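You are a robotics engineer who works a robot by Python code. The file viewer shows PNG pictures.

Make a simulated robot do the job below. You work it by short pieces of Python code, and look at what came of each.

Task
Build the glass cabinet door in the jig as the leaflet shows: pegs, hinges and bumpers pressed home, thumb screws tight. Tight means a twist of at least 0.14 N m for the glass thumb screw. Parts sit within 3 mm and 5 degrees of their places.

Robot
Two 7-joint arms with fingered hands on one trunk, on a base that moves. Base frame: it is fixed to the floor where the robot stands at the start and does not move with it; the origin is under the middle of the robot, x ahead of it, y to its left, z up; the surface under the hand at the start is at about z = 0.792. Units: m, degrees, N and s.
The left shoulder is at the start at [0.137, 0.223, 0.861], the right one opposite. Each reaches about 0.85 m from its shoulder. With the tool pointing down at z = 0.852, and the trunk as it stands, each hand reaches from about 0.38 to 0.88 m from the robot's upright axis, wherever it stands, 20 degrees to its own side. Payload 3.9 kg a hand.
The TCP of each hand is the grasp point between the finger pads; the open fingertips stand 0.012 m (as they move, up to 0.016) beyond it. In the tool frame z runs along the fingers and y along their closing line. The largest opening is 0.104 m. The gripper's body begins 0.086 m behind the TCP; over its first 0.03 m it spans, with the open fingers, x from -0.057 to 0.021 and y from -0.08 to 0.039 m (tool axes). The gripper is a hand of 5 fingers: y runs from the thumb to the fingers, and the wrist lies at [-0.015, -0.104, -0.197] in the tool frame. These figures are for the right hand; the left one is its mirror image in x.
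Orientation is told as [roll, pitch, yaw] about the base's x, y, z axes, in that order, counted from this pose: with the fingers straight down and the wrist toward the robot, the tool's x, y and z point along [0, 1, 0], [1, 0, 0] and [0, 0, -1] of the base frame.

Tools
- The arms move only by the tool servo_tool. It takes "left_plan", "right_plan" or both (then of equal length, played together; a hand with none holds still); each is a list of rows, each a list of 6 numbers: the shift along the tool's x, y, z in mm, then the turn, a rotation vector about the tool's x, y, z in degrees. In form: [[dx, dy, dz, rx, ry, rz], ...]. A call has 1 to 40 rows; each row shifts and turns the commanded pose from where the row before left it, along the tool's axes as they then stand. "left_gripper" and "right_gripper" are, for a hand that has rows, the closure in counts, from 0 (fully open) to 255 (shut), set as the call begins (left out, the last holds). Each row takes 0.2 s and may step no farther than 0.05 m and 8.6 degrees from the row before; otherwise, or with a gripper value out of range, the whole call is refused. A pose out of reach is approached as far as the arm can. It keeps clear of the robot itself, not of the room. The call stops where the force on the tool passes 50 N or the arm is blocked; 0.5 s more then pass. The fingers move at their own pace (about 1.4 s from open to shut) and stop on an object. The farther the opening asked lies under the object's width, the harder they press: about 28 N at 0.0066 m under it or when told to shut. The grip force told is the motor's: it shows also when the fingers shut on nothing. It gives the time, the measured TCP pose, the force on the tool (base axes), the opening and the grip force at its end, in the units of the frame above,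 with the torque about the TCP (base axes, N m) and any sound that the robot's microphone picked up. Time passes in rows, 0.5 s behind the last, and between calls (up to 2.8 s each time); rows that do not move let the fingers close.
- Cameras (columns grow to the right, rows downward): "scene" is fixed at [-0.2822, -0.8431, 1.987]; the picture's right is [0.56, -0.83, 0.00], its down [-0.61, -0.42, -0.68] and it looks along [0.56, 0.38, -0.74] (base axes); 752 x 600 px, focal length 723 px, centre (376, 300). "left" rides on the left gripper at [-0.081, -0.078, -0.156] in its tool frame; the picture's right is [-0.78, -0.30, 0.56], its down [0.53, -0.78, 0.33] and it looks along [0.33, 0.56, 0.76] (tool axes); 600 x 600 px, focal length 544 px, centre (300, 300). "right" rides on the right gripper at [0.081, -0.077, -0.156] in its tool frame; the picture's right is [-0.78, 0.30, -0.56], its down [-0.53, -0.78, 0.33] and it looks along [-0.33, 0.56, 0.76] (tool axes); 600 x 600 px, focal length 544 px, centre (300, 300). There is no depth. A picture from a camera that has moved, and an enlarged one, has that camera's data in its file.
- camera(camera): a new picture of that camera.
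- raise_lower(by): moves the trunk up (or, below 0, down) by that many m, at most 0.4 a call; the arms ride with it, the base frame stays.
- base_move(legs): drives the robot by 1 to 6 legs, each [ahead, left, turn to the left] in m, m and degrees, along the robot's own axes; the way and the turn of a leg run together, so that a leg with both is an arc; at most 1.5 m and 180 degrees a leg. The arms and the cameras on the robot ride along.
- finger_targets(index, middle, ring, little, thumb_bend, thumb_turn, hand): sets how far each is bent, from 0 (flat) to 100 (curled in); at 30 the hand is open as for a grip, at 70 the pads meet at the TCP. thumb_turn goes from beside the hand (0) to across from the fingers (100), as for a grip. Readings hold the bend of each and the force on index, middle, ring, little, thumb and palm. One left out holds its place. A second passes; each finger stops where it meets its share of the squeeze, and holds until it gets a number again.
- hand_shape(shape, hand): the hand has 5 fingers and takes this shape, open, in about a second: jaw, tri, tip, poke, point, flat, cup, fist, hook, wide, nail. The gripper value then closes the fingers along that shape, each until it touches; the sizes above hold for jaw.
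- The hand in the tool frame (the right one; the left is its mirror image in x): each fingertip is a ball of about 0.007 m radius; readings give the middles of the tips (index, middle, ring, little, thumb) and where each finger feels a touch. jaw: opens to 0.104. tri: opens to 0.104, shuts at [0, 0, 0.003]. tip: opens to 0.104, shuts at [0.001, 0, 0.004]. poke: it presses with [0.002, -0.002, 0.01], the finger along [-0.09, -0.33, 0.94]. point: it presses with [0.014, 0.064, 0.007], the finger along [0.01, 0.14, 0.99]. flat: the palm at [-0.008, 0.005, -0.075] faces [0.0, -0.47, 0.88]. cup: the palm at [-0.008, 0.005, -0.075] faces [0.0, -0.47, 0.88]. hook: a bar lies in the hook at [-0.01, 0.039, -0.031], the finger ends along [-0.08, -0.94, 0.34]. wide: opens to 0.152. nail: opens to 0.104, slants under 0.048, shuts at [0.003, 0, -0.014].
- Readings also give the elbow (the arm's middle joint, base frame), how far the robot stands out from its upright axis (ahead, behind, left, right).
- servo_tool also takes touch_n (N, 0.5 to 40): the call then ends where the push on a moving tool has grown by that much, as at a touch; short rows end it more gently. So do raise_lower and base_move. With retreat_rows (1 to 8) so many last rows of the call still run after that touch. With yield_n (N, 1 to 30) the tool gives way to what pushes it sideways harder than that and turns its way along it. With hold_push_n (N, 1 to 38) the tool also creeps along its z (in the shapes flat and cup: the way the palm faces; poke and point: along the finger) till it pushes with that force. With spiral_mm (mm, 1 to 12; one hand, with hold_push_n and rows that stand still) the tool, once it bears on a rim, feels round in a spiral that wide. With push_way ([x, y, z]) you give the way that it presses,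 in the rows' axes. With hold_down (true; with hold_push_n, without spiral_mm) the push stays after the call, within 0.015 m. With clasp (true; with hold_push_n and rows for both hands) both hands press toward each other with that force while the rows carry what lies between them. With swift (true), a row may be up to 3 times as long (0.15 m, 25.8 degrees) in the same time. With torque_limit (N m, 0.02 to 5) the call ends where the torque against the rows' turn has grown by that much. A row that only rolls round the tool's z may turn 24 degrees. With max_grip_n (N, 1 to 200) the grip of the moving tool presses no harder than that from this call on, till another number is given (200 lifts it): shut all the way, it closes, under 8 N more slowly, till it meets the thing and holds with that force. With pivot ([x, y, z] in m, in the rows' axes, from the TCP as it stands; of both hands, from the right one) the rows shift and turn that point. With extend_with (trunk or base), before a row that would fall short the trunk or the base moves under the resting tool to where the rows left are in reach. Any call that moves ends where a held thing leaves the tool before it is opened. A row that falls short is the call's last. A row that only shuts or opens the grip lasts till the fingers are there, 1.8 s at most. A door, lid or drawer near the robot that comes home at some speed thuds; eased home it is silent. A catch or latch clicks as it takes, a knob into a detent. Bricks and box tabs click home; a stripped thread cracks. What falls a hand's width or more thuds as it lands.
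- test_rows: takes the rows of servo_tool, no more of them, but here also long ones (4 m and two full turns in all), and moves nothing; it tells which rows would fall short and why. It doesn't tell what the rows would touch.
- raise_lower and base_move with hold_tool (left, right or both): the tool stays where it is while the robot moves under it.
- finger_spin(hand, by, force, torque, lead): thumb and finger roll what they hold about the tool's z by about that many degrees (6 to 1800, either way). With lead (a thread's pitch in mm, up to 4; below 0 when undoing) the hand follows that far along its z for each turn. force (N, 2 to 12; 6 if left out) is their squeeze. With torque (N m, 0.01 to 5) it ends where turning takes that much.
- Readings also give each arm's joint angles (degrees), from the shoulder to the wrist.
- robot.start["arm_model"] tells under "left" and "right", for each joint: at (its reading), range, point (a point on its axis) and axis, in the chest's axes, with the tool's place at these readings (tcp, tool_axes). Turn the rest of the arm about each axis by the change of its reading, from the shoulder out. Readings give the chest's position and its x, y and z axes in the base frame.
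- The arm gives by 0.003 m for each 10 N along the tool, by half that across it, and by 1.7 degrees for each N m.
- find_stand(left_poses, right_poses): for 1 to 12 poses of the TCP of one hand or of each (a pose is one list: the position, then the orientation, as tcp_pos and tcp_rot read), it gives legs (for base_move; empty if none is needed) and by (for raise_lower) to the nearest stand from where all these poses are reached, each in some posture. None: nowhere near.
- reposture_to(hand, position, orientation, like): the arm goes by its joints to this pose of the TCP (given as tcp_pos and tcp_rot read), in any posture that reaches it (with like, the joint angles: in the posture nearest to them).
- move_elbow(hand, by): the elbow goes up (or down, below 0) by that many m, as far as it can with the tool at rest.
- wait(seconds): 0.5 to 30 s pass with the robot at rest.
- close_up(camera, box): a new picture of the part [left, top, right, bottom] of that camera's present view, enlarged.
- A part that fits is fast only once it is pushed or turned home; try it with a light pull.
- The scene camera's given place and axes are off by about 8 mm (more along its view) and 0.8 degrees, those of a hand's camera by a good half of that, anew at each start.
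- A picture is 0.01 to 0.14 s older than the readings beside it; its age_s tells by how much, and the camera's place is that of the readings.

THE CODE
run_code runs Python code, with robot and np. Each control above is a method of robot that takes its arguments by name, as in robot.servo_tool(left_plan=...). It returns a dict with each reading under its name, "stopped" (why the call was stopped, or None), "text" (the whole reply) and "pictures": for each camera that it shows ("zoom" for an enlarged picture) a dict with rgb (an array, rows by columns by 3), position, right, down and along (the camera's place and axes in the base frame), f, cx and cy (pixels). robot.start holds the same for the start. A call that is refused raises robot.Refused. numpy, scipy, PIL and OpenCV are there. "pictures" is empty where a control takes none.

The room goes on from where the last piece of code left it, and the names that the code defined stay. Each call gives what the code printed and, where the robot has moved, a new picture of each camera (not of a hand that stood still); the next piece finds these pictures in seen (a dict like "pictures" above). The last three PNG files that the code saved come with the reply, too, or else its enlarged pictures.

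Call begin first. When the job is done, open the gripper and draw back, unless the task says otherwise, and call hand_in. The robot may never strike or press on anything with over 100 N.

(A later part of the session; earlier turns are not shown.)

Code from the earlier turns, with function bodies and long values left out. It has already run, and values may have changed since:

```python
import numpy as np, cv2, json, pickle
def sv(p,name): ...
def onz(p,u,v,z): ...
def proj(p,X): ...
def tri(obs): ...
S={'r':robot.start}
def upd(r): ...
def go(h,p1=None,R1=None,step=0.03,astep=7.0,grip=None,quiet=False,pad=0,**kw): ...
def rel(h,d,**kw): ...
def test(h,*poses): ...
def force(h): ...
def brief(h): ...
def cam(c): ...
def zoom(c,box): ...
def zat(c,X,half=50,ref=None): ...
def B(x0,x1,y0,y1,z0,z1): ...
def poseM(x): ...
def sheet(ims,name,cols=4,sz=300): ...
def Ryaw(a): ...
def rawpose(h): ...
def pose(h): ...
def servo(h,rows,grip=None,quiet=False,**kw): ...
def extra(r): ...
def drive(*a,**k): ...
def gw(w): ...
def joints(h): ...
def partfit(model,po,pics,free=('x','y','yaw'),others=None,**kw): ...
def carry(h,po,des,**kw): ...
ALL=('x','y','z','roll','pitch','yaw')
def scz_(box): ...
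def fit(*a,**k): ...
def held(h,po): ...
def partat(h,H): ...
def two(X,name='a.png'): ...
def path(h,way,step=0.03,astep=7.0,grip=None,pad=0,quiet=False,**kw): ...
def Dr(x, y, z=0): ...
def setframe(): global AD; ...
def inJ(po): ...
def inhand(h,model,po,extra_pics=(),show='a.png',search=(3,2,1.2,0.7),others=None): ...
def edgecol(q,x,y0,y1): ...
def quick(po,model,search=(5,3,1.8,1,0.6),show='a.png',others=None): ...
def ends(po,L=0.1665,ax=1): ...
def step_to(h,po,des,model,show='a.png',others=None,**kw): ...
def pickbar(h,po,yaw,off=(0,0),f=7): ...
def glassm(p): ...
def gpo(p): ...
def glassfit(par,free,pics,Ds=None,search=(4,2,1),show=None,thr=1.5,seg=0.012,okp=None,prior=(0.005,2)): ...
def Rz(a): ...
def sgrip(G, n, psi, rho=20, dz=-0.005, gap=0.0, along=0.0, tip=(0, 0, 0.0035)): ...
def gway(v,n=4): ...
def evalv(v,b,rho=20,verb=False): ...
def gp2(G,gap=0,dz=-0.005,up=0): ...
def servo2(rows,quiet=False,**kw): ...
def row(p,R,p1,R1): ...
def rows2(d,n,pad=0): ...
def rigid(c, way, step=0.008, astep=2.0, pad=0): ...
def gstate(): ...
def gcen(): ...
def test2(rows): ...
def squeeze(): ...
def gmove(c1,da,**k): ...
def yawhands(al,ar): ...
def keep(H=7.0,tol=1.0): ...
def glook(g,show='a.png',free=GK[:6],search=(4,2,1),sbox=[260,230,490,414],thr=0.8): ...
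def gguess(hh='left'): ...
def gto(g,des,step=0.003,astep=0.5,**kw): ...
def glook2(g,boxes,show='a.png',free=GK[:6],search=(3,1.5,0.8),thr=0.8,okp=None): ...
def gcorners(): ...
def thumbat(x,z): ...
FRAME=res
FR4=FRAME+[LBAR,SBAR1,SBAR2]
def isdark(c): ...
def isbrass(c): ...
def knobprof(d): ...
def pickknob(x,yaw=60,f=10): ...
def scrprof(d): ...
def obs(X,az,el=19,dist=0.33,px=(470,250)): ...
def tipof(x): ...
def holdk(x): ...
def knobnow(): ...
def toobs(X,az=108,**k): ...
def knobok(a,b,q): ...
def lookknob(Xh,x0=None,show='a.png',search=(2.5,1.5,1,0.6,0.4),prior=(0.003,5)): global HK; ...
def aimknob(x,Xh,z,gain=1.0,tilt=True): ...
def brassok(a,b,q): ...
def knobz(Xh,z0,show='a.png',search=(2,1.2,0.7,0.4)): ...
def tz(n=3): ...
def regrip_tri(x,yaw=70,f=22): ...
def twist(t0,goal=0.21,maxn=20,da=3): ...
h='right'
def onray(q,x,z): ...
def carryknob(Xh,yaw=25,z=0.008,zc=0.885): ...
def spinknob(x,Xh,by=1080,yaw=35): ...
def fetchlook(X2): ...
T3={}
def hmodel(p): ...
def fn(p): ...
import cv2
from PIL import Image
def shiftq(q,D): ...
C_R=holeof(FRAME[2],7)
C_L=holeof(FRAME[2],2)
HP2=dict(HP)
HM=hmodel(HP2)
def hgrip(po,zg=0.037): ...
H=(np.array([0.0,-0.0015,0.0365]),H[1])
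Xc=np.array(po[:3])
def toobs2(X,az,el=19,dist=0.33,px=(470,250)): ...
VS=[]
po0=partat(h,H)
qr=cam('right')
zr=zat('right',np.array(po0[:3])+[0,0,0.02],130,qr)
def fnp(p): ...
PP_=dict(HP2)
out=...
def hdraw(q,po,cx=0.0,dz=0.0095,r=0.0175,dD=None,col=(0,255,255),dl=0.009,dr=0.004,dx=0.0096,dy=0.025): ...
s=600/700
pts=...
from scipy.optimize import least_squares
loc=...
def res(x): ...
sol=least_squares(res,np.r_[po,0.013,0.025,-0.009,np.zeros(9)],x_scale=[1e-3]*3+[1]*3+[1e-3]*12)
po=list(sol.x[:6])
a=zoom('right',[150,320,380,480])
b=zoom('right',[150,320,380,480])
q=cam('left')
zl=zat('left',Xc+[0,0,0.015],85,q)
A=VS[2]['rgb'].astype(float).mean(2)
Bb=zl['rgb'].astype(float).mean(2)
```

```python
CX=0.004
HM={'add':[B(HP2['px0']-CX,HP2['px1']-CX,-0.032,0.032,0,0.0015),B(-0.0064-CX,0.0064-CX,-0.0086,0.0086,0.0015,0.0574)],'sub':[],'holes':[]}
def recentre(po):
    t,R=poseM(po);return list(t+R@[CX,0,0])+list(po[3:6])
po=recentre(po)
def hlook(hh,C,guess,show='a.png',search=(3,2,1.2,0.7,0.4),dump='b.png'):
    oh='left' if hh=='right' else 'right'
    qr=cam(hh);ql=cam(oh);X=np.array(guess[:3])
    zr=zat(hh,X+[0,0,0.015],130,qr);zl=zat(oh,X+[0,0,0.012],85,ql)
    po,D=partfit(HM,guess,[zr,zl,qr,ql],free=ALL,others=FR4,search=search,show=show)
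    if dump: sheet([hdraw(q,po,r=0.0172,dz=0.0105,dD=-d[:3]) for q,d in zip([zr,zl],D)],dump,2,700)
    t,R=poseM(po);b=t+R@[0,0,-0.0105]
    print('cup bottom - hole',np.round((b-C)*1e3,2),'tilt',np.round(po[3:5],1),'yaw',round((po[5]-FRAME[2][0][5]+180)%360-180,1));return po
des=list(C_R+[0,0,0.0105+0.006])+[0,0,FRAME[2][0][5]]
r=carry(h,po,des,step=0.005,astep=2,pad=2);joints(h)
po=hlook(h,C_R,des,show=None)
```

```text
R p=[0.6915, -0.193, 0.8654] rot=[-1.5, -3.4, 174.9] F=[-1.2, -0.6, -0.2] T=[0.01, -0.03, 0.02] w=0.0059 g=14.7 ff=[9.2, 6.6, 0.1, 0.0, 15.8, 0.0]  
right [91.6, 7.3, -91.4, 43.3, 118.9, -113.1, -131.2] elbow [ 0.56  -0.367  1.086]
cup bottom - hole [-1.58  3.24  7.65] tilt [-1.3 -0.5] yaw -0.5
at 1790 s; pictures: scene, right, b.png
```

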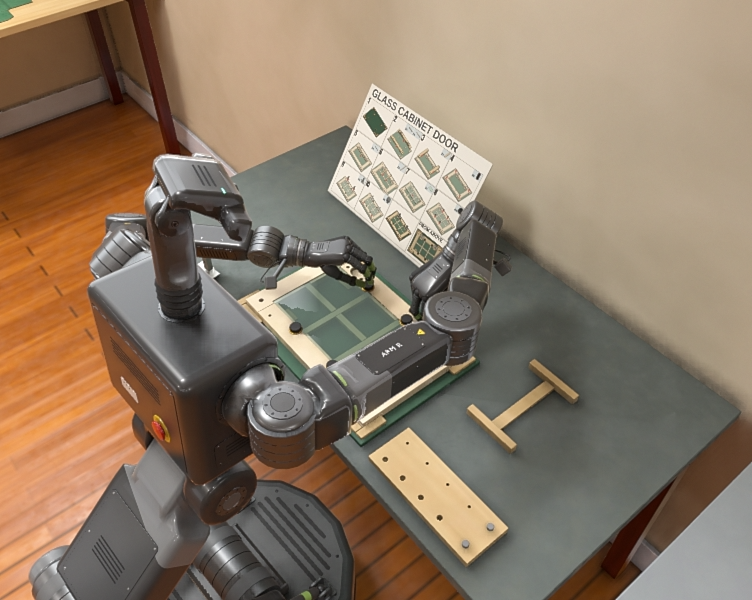

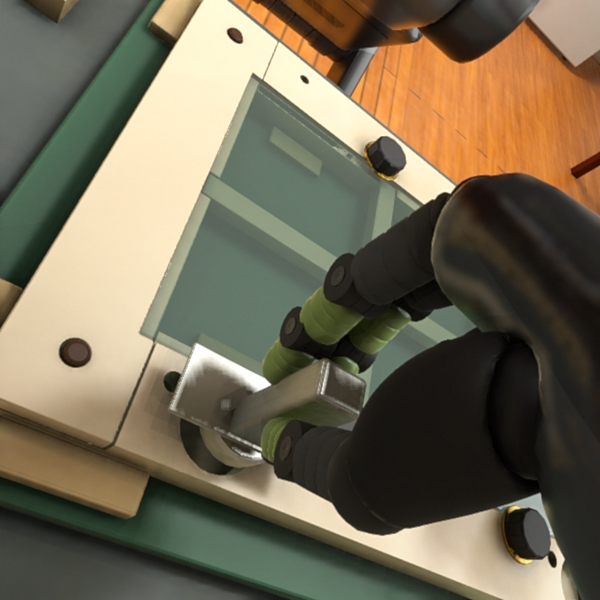

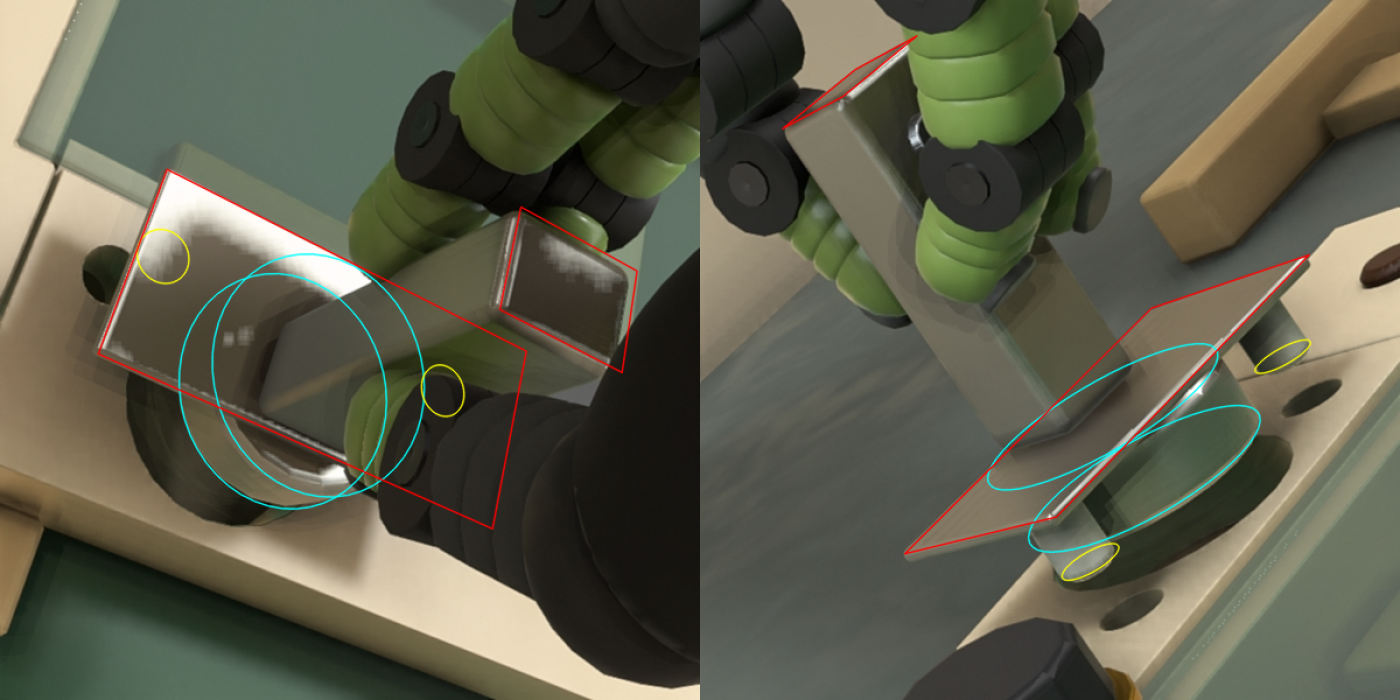

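```python
def halign(hh,C,po,gap,n=4,tol=0.0005):
    for i in range(n):
        des=list(C+[0,0,0.0105+gap])+[0,0,FRAME[2][0][5]]
        g=1.0 if i==0 else 0.7
        d=np.array(des,float)-np.array(po);d[3:]=(d[3:]+180)%360-180;d[3:]*=0.7;tg=list(np.array(po)+g*d)
        carry(hh,po,tg,step=0.002,astep=1.5,pad=2,quiet=True)
        po=hlook(hh,C,tg,show=None)
        t,R=poseM(po);b=t+R@[0,0,-0.0105]-C
        if np.hypot(*b[:2])<tol and abs((po[5]-des[5]+180)%360-180)<1.0 and max(abs(po[3]),abs(po[4]))<1.2: break
    print(brief(hh));return po
po=halign(h,C_R,po,0.0025)
```

```text
cup bottom - hole [0.26 0.71 2.32] tilt [-0.8  0.2] yaw -0.3
cup bottom - hole [-0.01  0.36  3.1 ] tilt [-0.4 -0.2] yaw -0.2
R p=[0.693, -0.1957, 0.8603] rot=[-0.3, -3.1, 175.5] F=[0.3, 0.4, -0.5] T=[-0.03, -0.02, 0.01] w=0.0059 g=15.1 ff=[9.1, 6.7, 0.0, 0.0, 15.9, 0.0]
at 1792 s; pictures: scene, right, b.png
```

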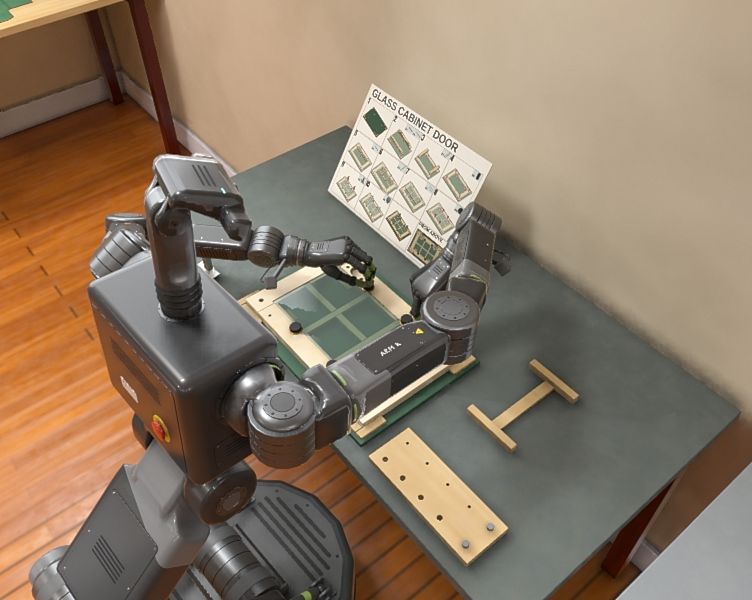

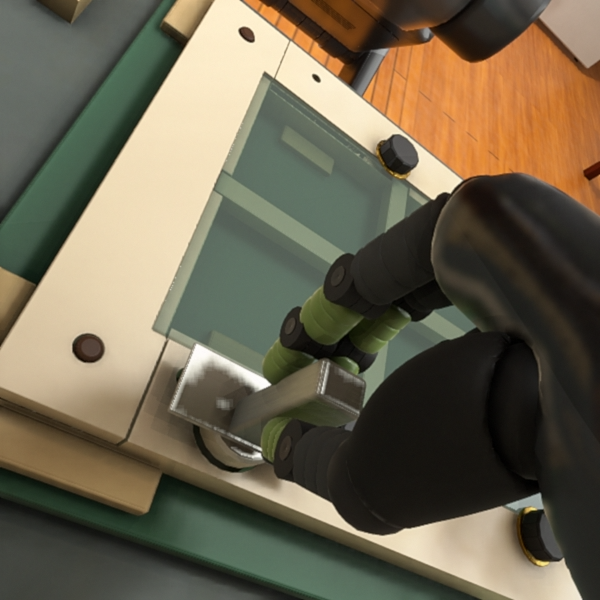

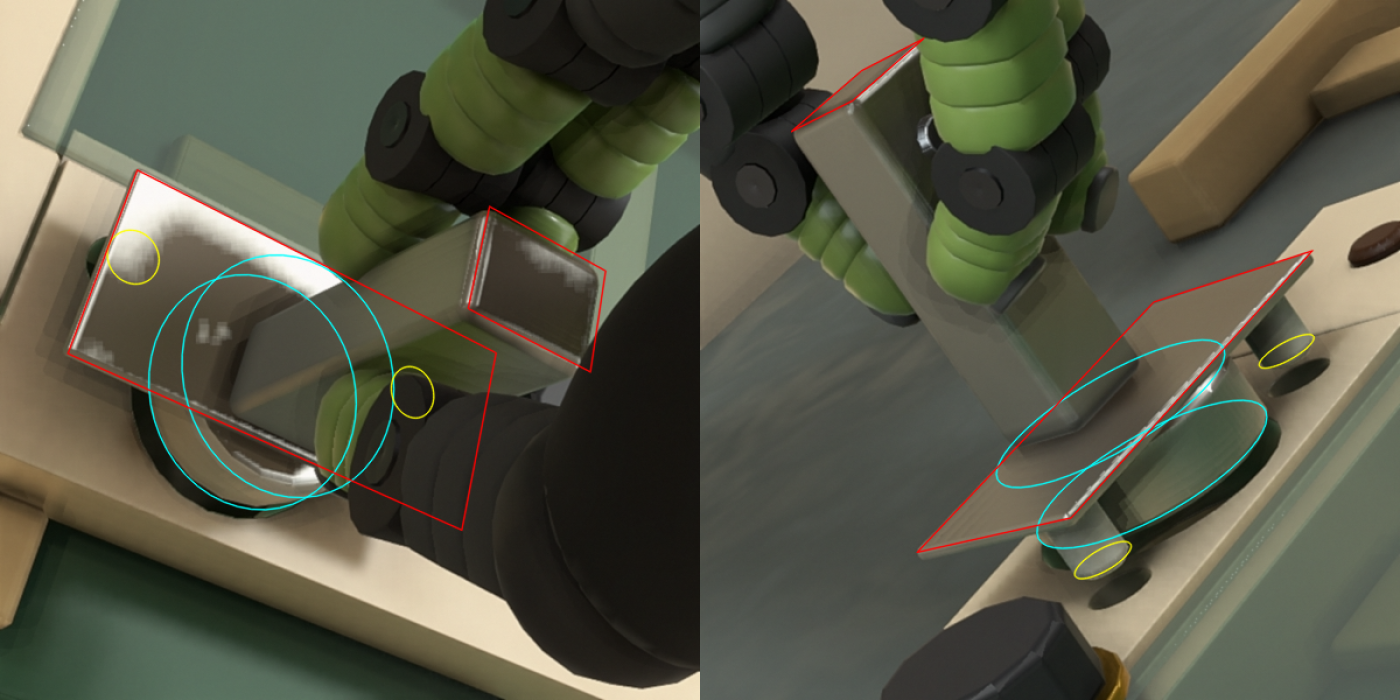

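```python
H=held(h,po);p0=pose(h)[0]
r=rel(h,[0,-0.0002,-0.0135],step=0.0007,touch_n=4);print(pose(h)[0]-p0,extra(r))
g=partat(h,H);g[0],g[1]=C_R[0],C_R[1]
po=hlook(h,C_R,g,show=None)
```

```text
R p=[0.6929, -0.1958, 0.8469] rot=[-0.3, -3.1, 175.4] F=[0.8, 0.3, 0.4] T=[0.01, -0.05, 0.03] w=0.0057 g=15.3 ff=[9.5, 6.3, 0.0, 0.0, 16.3, 0.1]  
[-0.00008021 -0.00009526 -0.01341963] 
cup bottom - hole [  0.7   -0.25 -10.22] tilt [0.  0.6] yaw -0.6
at 1796 s; pictures: scene, right, b.png
```

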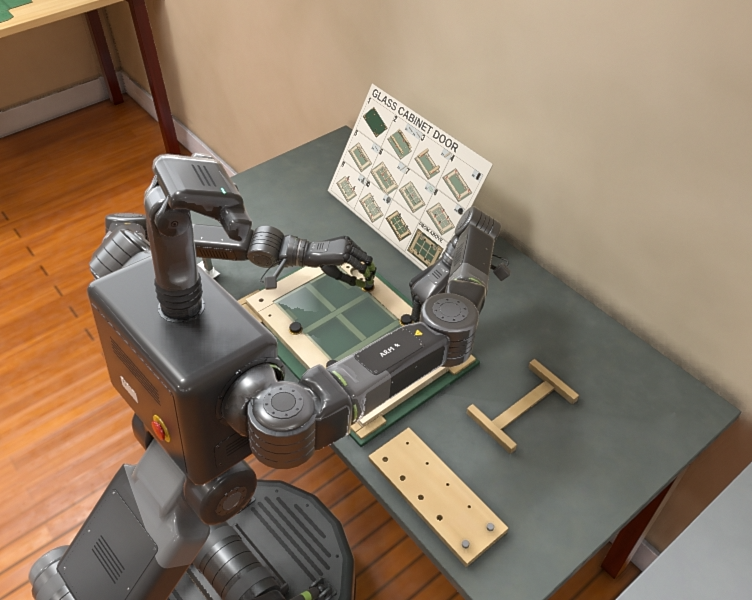

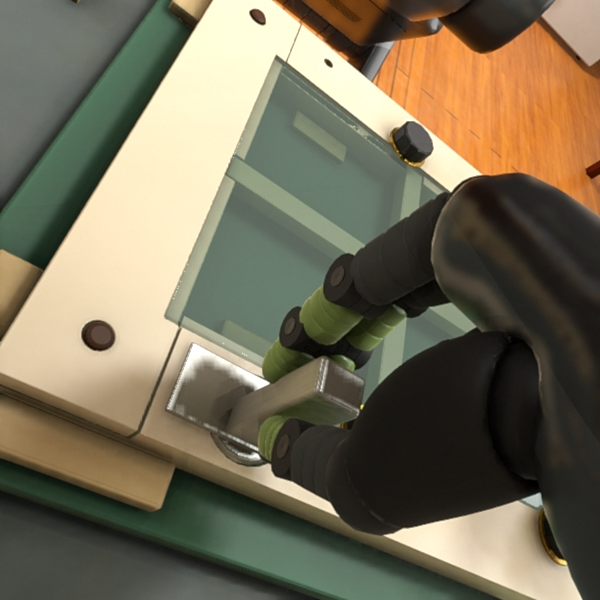

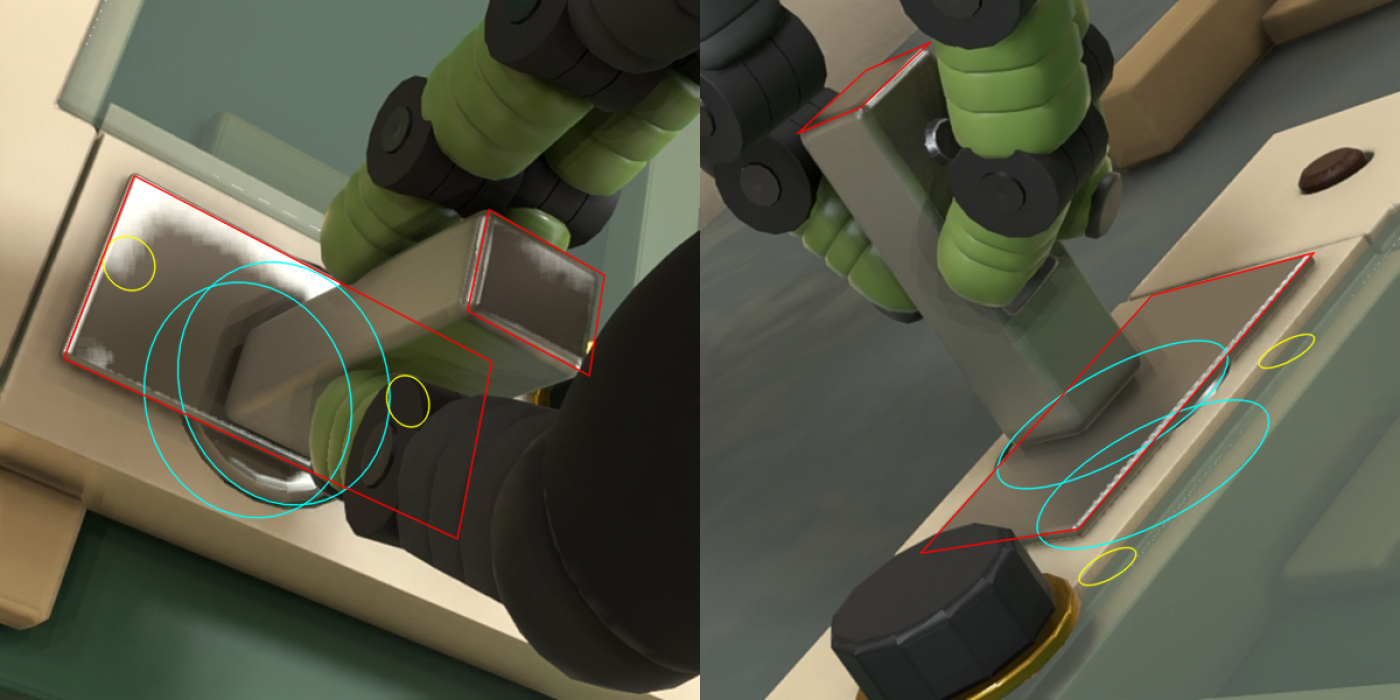

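```python
servo(h,[[0]*6]*4,grip=255,max_grip_n=30)
ref=rawpose(h)[0][2]
for i in range(16):
    r=rel(h,[0,0,-0.0012],step=0.0012,pad=1,quiet=True);F=force(h)
    print(round((rawpose(h)[0][2]-ref)*1e3,1),np.round(F,1),S['right_grip_force'],S['right_fingertips'][0],extra(r))
    if 'snap' in r['text'] or 'click' in r['text'] or F[2]>22 or r['stopped']: break
two(C_R+[0,0,0.008],'b.png')
```

```text
R p=[0.6929, -0.1955, 0.8469] rot=[-0.3, -3.1, 175.5] F=[1.6, 2.2, 2.2] T=[0.02, -0.01, 0.02] w=0.0033 g=28.1 ff=[15.7, 12.1, 0.2, 0.1, 29.5, 0.1]  
-0.2 [1.8 2.7 4.2] 28.5 [0.008, 0.0088, 0.0046] 
-0.2 [3.3 2.8 6.4] 28.0 [0.008, 0.0088, 0.0046] heard: snap
at 1798 s; pictures: scene, b.png
```

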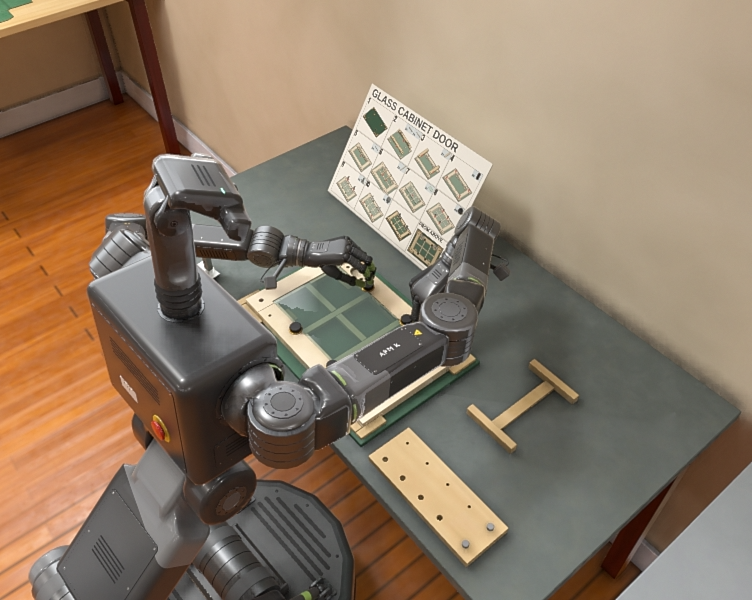

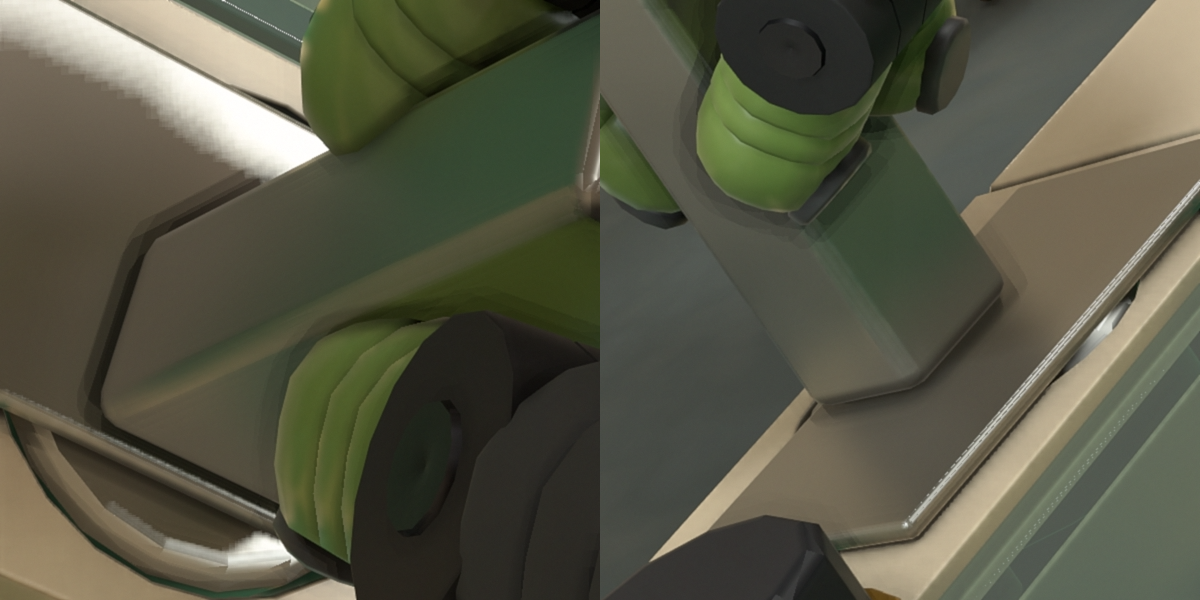

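```python
for i in range(5):
    r=rel(h,[0,0,-0.0012],step=0.0012,pad=1,quiet=True);F=force(h)
    print(round((rawpose(h)[0][2]-ref)*1e3,1),np.round(F,1),extra(r))
    if F[2]>12: break
for i in range(14):
    r=rel(h,[0,0,0.001],step=0.001,pad=2,quiet=True);F=force(h)
    print(round((rawpose(h)[0][2]-ref)*1e3,1),np.round(F,1),extra(r))
    if F[2]<-2.8: break
two(C_R+[0,0,0.008],'b.png')
```

```text
-0.4 [1.4 3.1 8. ] 
0.9 [ 1.9  2.6 11.5] 
0.8 [ 2.2  3.3 13.5] 
0.9 [ 2.8  3.9 11.6] 
1.0 [1.9 3.3 8.4] 
1.1 [2.  1.8 7. ] 
1.1 [2.2 2.3 7.1] 
1.2 [2.  1.5 5.2] 
1.3 [1.6 2.3 2.3] 
0.1 [1.6 2.5 0. ] 
0.2 [ 1.1  2.1 -1. ] 
0.3 [ 1.6  1.7 -3.3]
at 1806 s; pictures: scene, b.png
```

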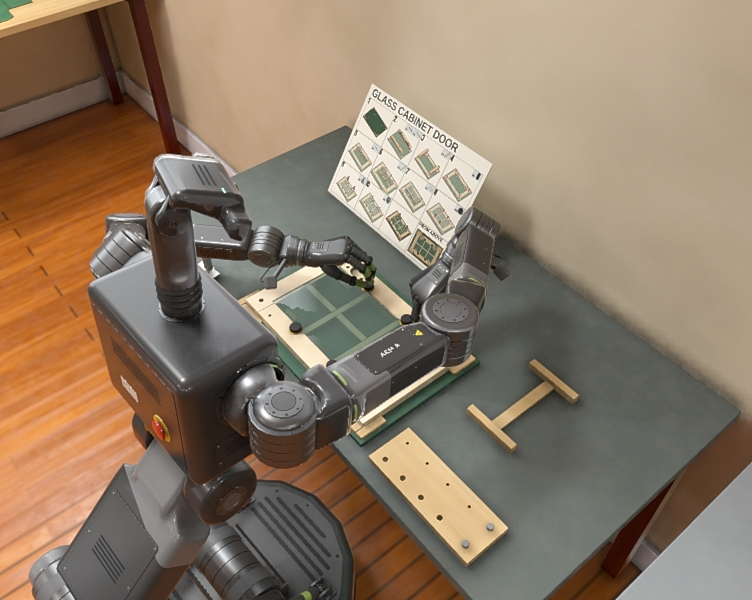

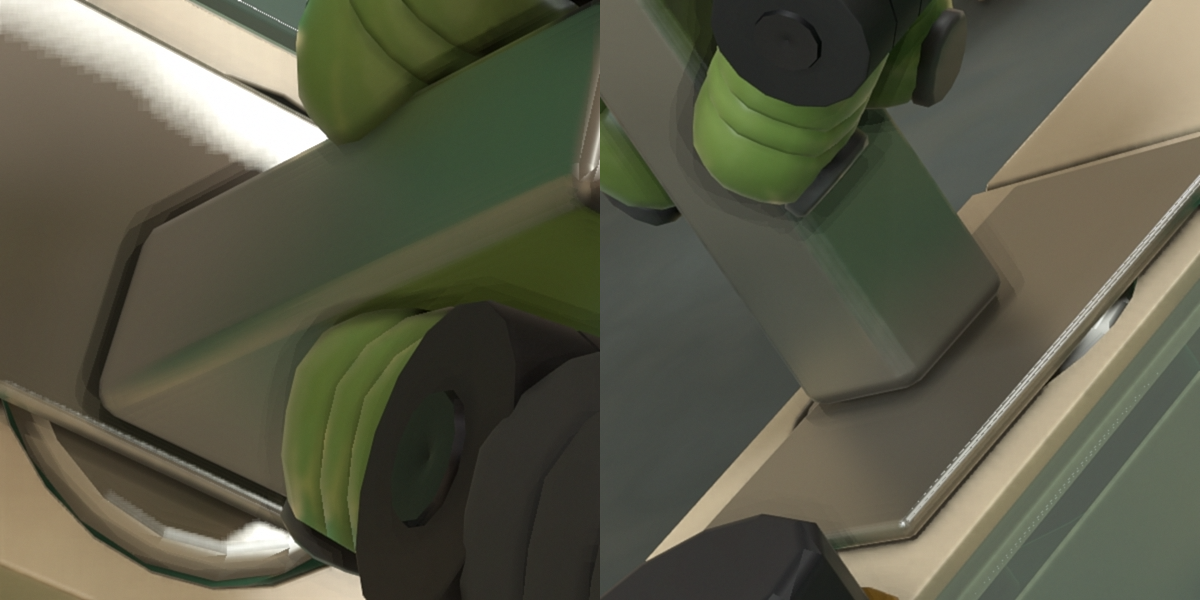

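```python
rel(h,[0,0,-0.0018],pad=1,quiet=True)
servo(h,[[0]*6]*6,grip=gw(0.040))
r=rel(h,[0,0,0.05],step=0.006,pad=1,touch_n=5)
way=[(np.array([0.70,-0.22,0.925]),Ryaw(150)),(np.array([0.68,-0.33,0.94]),Ryaw(60))]
if 'every row' in test(h,*way)['text']: path(h,way,pad=1);joints(h)
pl,Rl=pose('left')
way=[(pl+[0,0.02,0.06],Rl),(np.array([0.66,0.15,0.97]),Ryaw(-30))]
if 'every row' in test('left',*way)['text']: path('left',way,pad=1);joints('left')
sv(scz_([170,225,250,295]),'a.png')
```

```text
R p=[0.6919, -0.1948, 0.8468] rot=[-0.4, -3.2, 175.4] F=[0.4, -0.5, 0.3] T=[0.02, -0.01, 0.02] w=0.0405 g=0.0 ff=[0.0, 0.1, 0.0, 0.1, 0.0, 0.0]  
R p=[0.6921, -0.195, 0.8968] rot=[-0.4, -3.2, 175.4] F=[-0.2, -1.0, -1.0] T=[0.03, -0.0, -0.01] w=0.0405 g=0.1 ff=[0.0, 0.0, 0.0, 0.1, 0.0, 0.1]  
test 16 every row is in reach
right fingertips at the last pose, as now bent (base frame): [[0.576, -0.48, 0.935], [0.588, -0.493, 0.936], [0.575, -0.528, 0.995], [0.582, -0.537, 1.002], [0.542, -0.525, 0.937]]
R p=[0.6795, -0.3311, 0.9412] rot=[0.1, -0.1, 60.3] F=[0.7, 0.5, 0.8] T=[-0.01, -0.01, 0.02] w=0.0405 g=0.2 ff=[0.0, 0.0, 0.0, 0.0, 0.0, 0.2]  
right [107.4, 61.8, -98.4, 105.3, 106.1, -54.5, -17.6] elbow [ 0.415 -0.631  1.136]
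test 9 every row is in reach
left fingertips at the last pose, as now bent (base frame): [[0.678, -0.052, 0.967], [0.691, -0.04, 0.967], [0.689, -0.014, 1.026], [0.696, -0.006, 1.033], [0.666, -0.027, 0.968]]
L p=[0.6601, 0.1506, 0.9698] rot=[0.0, 0.0, -30.1] F=[-0.3, 0.3, -0.2] T=[0.01, 0.02, 0.0] w=0.0115 g=0.2 ff=[0.0, 0.1, 0.0, 0.0, 0.1, 0.1]  
left [78.7, 65.7, -56.6, 110.2, 83.5, -72.3, 9.3] elbow [0.343 0.383 1.073]
at 1819 s; pictures: scene, right, left, a.png
```

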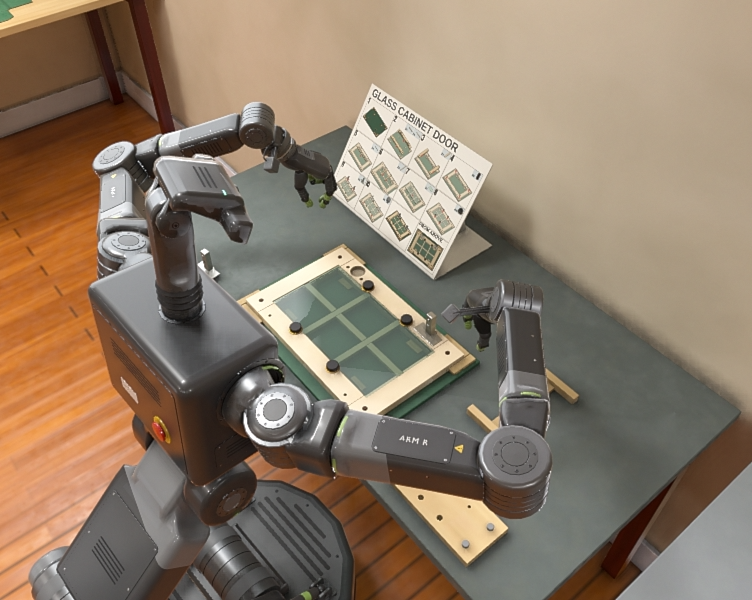

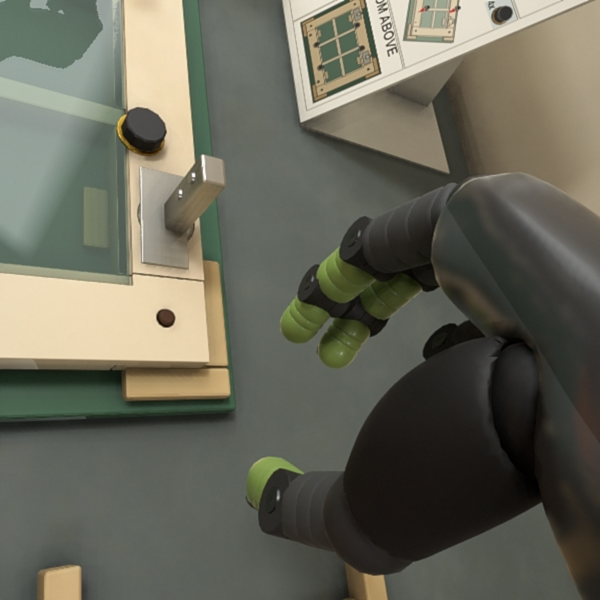

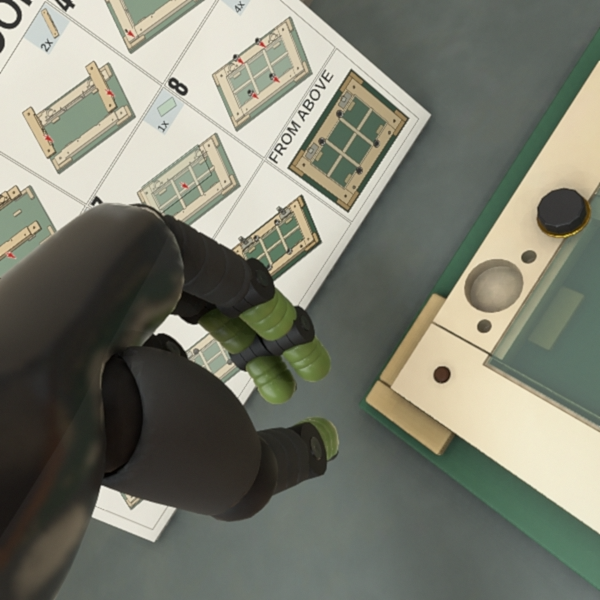

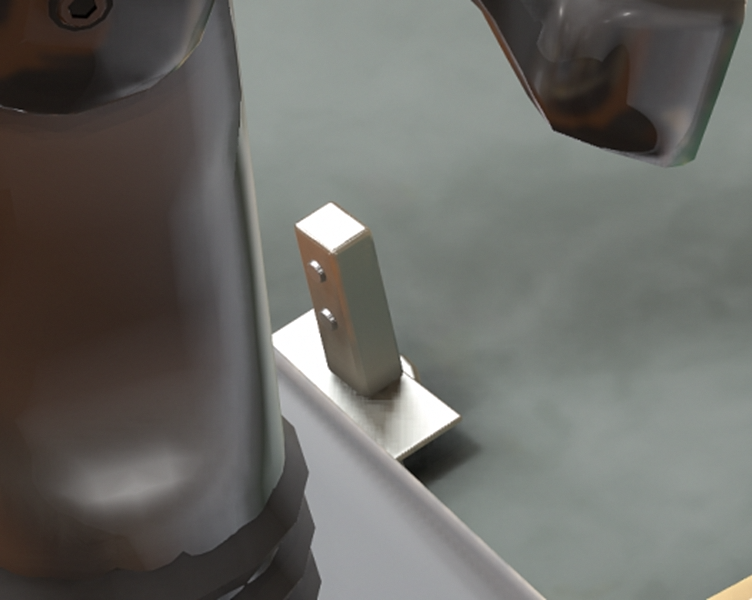

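```python
drive(0.05,-0.02,12)
q=cam('scene');pp=np.array(proj(q,np.array([0.43,0.29,0.81]))).ravel();print(pp)
z=scz_([pp[0]-40,pp[1]-35,pp[0]+40,pp[1]+29]);sv(z,'a.png');zsL=z
print(brief('left'),brief('right'))
```

```text
base [ 0.0495 -0.0183 12.4   ] None 
[205.07314677 266.06281875]
L p=[0.4726, 0.3468, 0.9695] rot=[-0.1, 0.0, -20.8] F=[0.5, -1.0, 0.6] T=[0.01, 0.02, -0.01] w=0.0115 g=0.1 ff=[0.0, 0.1, 0.0, 0.0, 0.0, 0.1] R p=[0.5712, -0.1249, 0.9409] rot=[-0.2, 0.1, 69.5] F=[0.3, 0.2, -0.2] T=[0.0, -0.01, 0.01] w=0.0405 g=0.0 ff=[0.0, 0.1, 0.1, 0.0, 0.0, 0.1]
at 1822 s; pictures: scene, right, left, a.png
```

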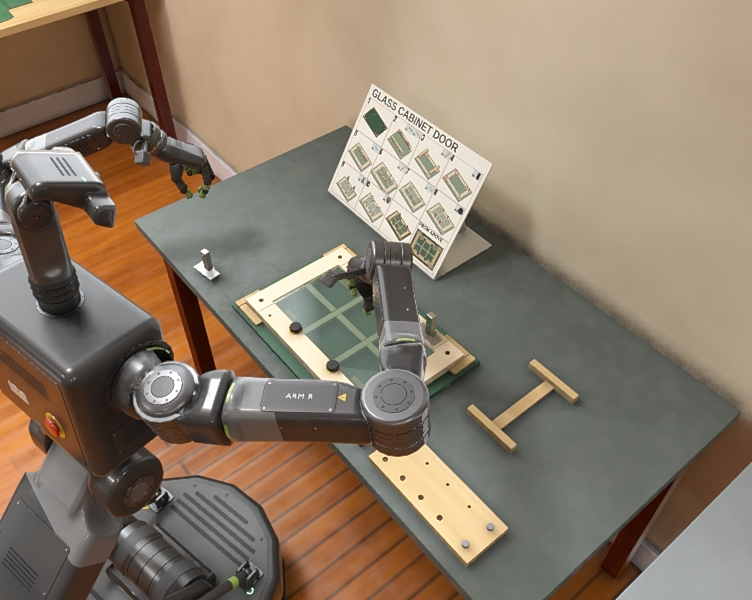

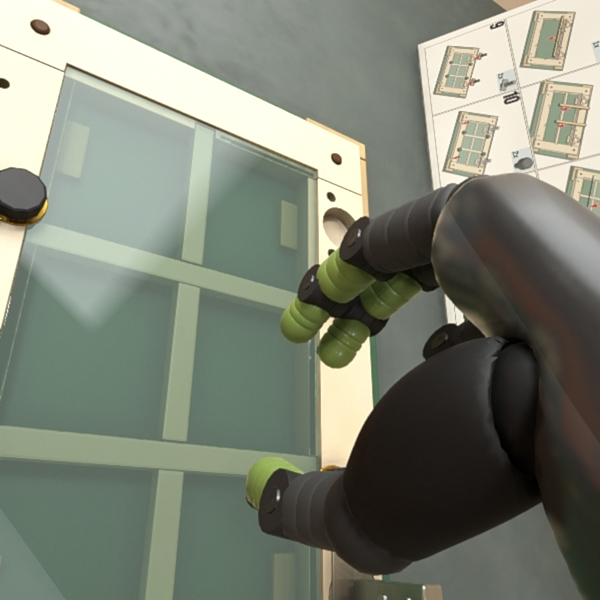

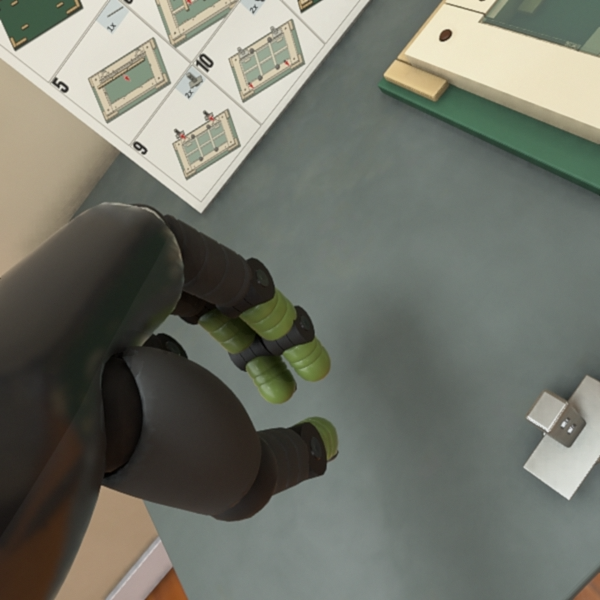

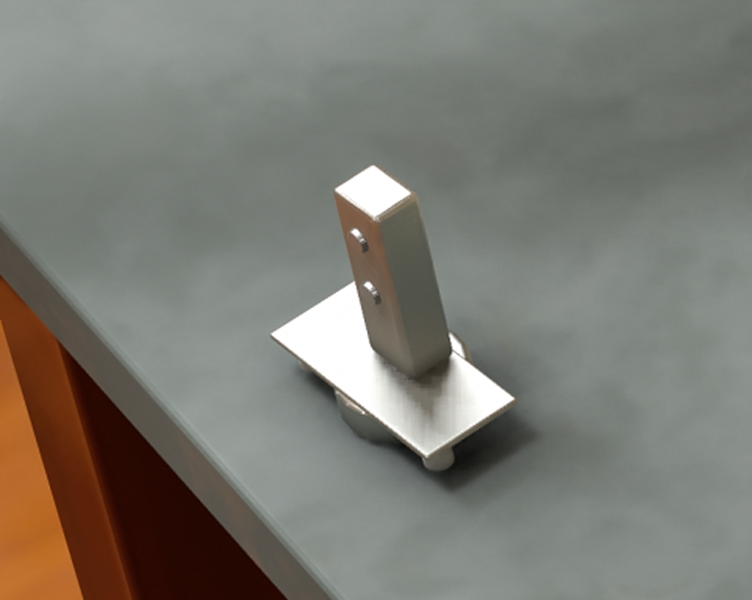

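```python
zt=0.7935
A_=onz(zsL,270,335,zt);B_=onz(zsL,426,457,zt);C_=onz(zsL,516,400,zt);print(A_,B_,C_)
yv=(A_-B_)/np.linalg.norm(A_-B_);yaw=np.degrees(np.arctan2(yv[1],yv[0]))+90;print(yaw,np.linalg.norm(A_-B_))
c=(A_+C_)/2-Rz(yaw)[:3,:3]@np.array([(HP2['px0']+HP2['px1'])/2-CX,0,0]) if np.shape(Rz(yaw))==(3,3) else None
HLpo=[c[0],c[1],0.7915,0,0,yaw];print(HLpo)
def hgrip(po,zg=0.037):
    t,R=poseM(po);return t+R@np.array([-CX,0,zg])
Gp=hgrip(HLpo,0.026);R=Ryaw(yaw-180)
GL=C_L+[0.004,0,0.026]
t=test('left',(Gp+[0,0,0.07],R),(Gp,R),(Gp+[0,0,0.08],R),(GL+[0,0,0.06],Ryaw(-0.5)),(GL,Ryaw(-0.5)));print(t['text'][:200])
if 'every row' in t['text']:
    go('left',Gp+[0,0,0.075],R,grip=gw(0.036),pad=2);joints('left')
    q=cam('left');z=zat('left',Gp,110,q)
    po,D=partfit(HM,HLpo,[z,zsL],free=('x','y','z','yaw'),search=(5,3,2,1.2,0.7),show='a.png');print(np.round(po,4),np.round(D,4))
    sv(hdraw(z,po,r=0.0172,dz=0.0105,dD=-D[0][:3]),'b.png')
```

```text
[0.4146306  0.32158177 0.7935    ] [0.42257564 0.25921822 0.7935    ] [0.45019943 0.26220914 0.7935    ]
187.26029910774324 0.06286761071120196
[np.float64(0.435005406507176), np.float64(0.29222546816945694), 0.7915, 0, 0, np.float64(187.26029910774324)]
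test 18 every row is in reach
left fingertips at the last pose, as now bent (base frame): [[0.693, -0.156, 0.834], [0.698, -0.139, 0.834], [0.683, -0.118, 0.894], [0.685, -0.107, 0.9], [0.669, -0.14, 0.835]]
every row is in reach
left fingertips at the last pose, as now bent (base frame): [[0.693, -0.156, 0.834], [0.698, -0.139, 0.834], [0.683, -0.118, 0.894], [0.685, -0.107, 0.9], [0.669, -0.14, 0.835]]
L p=[0.4374, 0.2935, 0.8921] rot=[0.0, -0.1, 7.3] F=[-0.0, 0.5, -0.3] T=[-0.01, -0.02, 0.0] w=0.0346 g=0.1 ff=[0.0, 0.1, 0.1, 0.0, 0.0, 0.0]  
left [70.1, 62.9, -63.1, 130.0, 51.7, -80.4, 58.9] elbow [0.129 0.519 1.039]
[  0.4375   0.2954   0.7856   0.       0.     187.1344] [[-0.      0.0002  0.0001 -0.0001  0.0002  0.    ]
 [ 0.0003 -0.0018 -0.0004 -0.0004  0.0001 -0.0003]]
at 1824 s; pictures: scene, left, a.png, b.png
```

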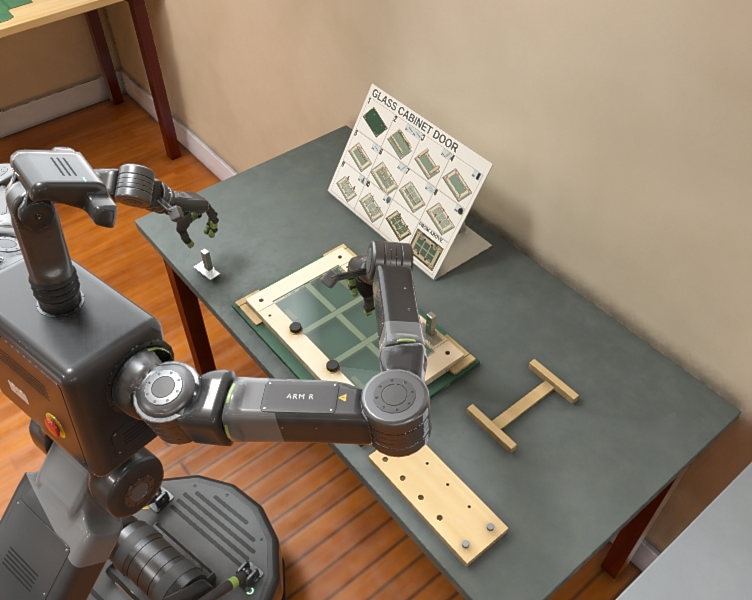

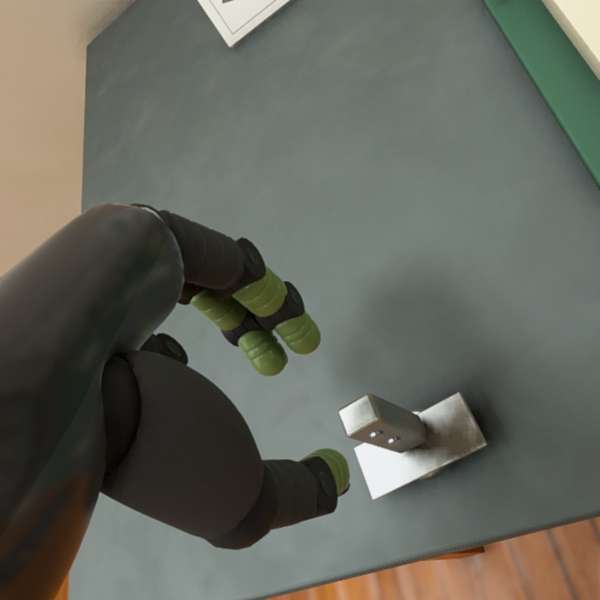

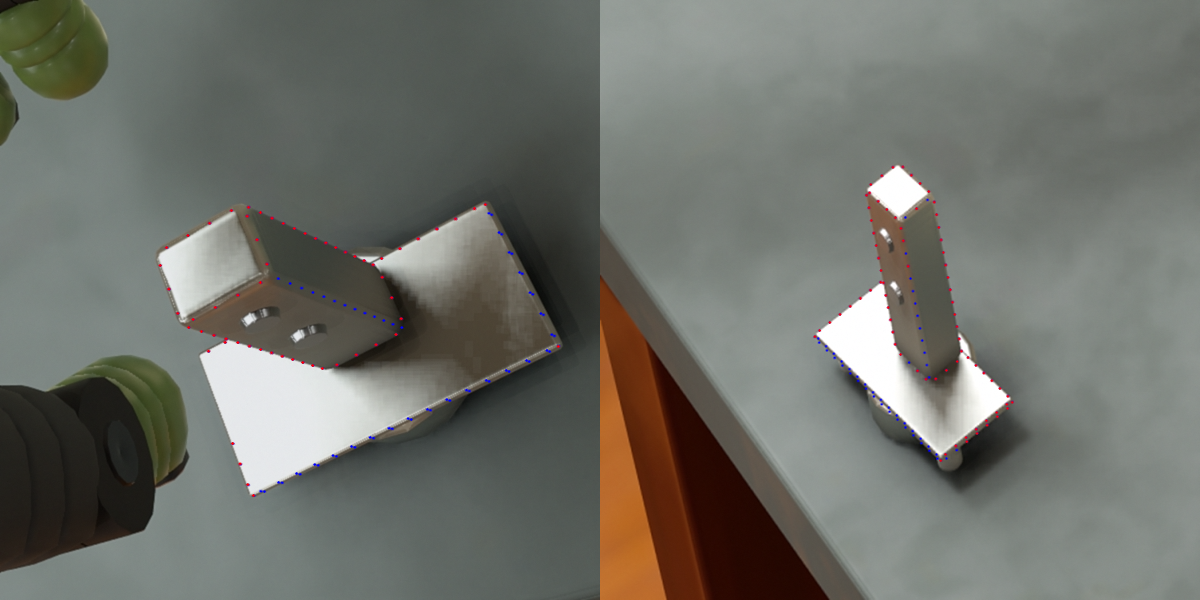

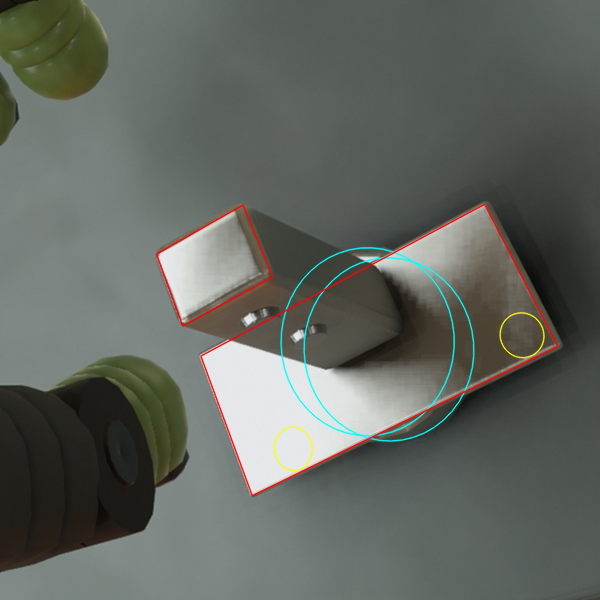

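```python
qq=np.array(proj(z,np.array(po[:3])+[0,0,0.02])).ravel();c=onz(z,qq[0],qq[1],0.7915+0.02)
po,D=partfit(HM,[c[0],c[1],0.7915,0,0,po[5]],[z],free=('x','y','yaw'),search=(2,1.2,0.7));print(np.round(po,4))
Gp=hgrip(po,0.026);R=Ryaw(po[5]-180)
go('left',Gp+[0,0,0.035],R,step=0.008,pad=1,quiet=True)
go('left',Gp,R,step=0.004,pad=2,touch_n=4)
q=cam('left');z=zat('left',Gp-[0,0,0.005],130,q)
po,D=partfit(HM,po,[z],free=('x','y','z','yaw'),search=(3,2,1.2,0.7),show='a.png');print(np.round(po,4))
def armin(hh,po):
    p,R=pose(hh);return R.T@(hgrip(po,0.026)-p)
print('arm in tool',np.round(armin('left',po)*1e3,1),np.round(S['left_fingertips'],4)[[0,1,4]].tolist())
```

```text
[  0.4359   0.2927   0.7915   0.       0.     187.2088]
L p=[0.44, 0.2931, 0.8177] rot=[0.0, 0.0, 7.2] F=[-0.1, 0.7, 0.0] T=[-0.03, 0.01, -0.01] w=0.0346 g=0.1 ff=[0.0, 0.1, 0.1, 0.0, 0.0, 0.1]  
[  0.4365   0.2937   0.7892   0.       0.     187.4328]
arm in tool [1.  0.6 2.5] [[-0.0091, 0.0252, 0.0041], [0.0087, 0.0252, 0.0039], [-0.0001, -0.0262, 0.0034]]
at 1827 s; pictures: scene, left, a.png
```

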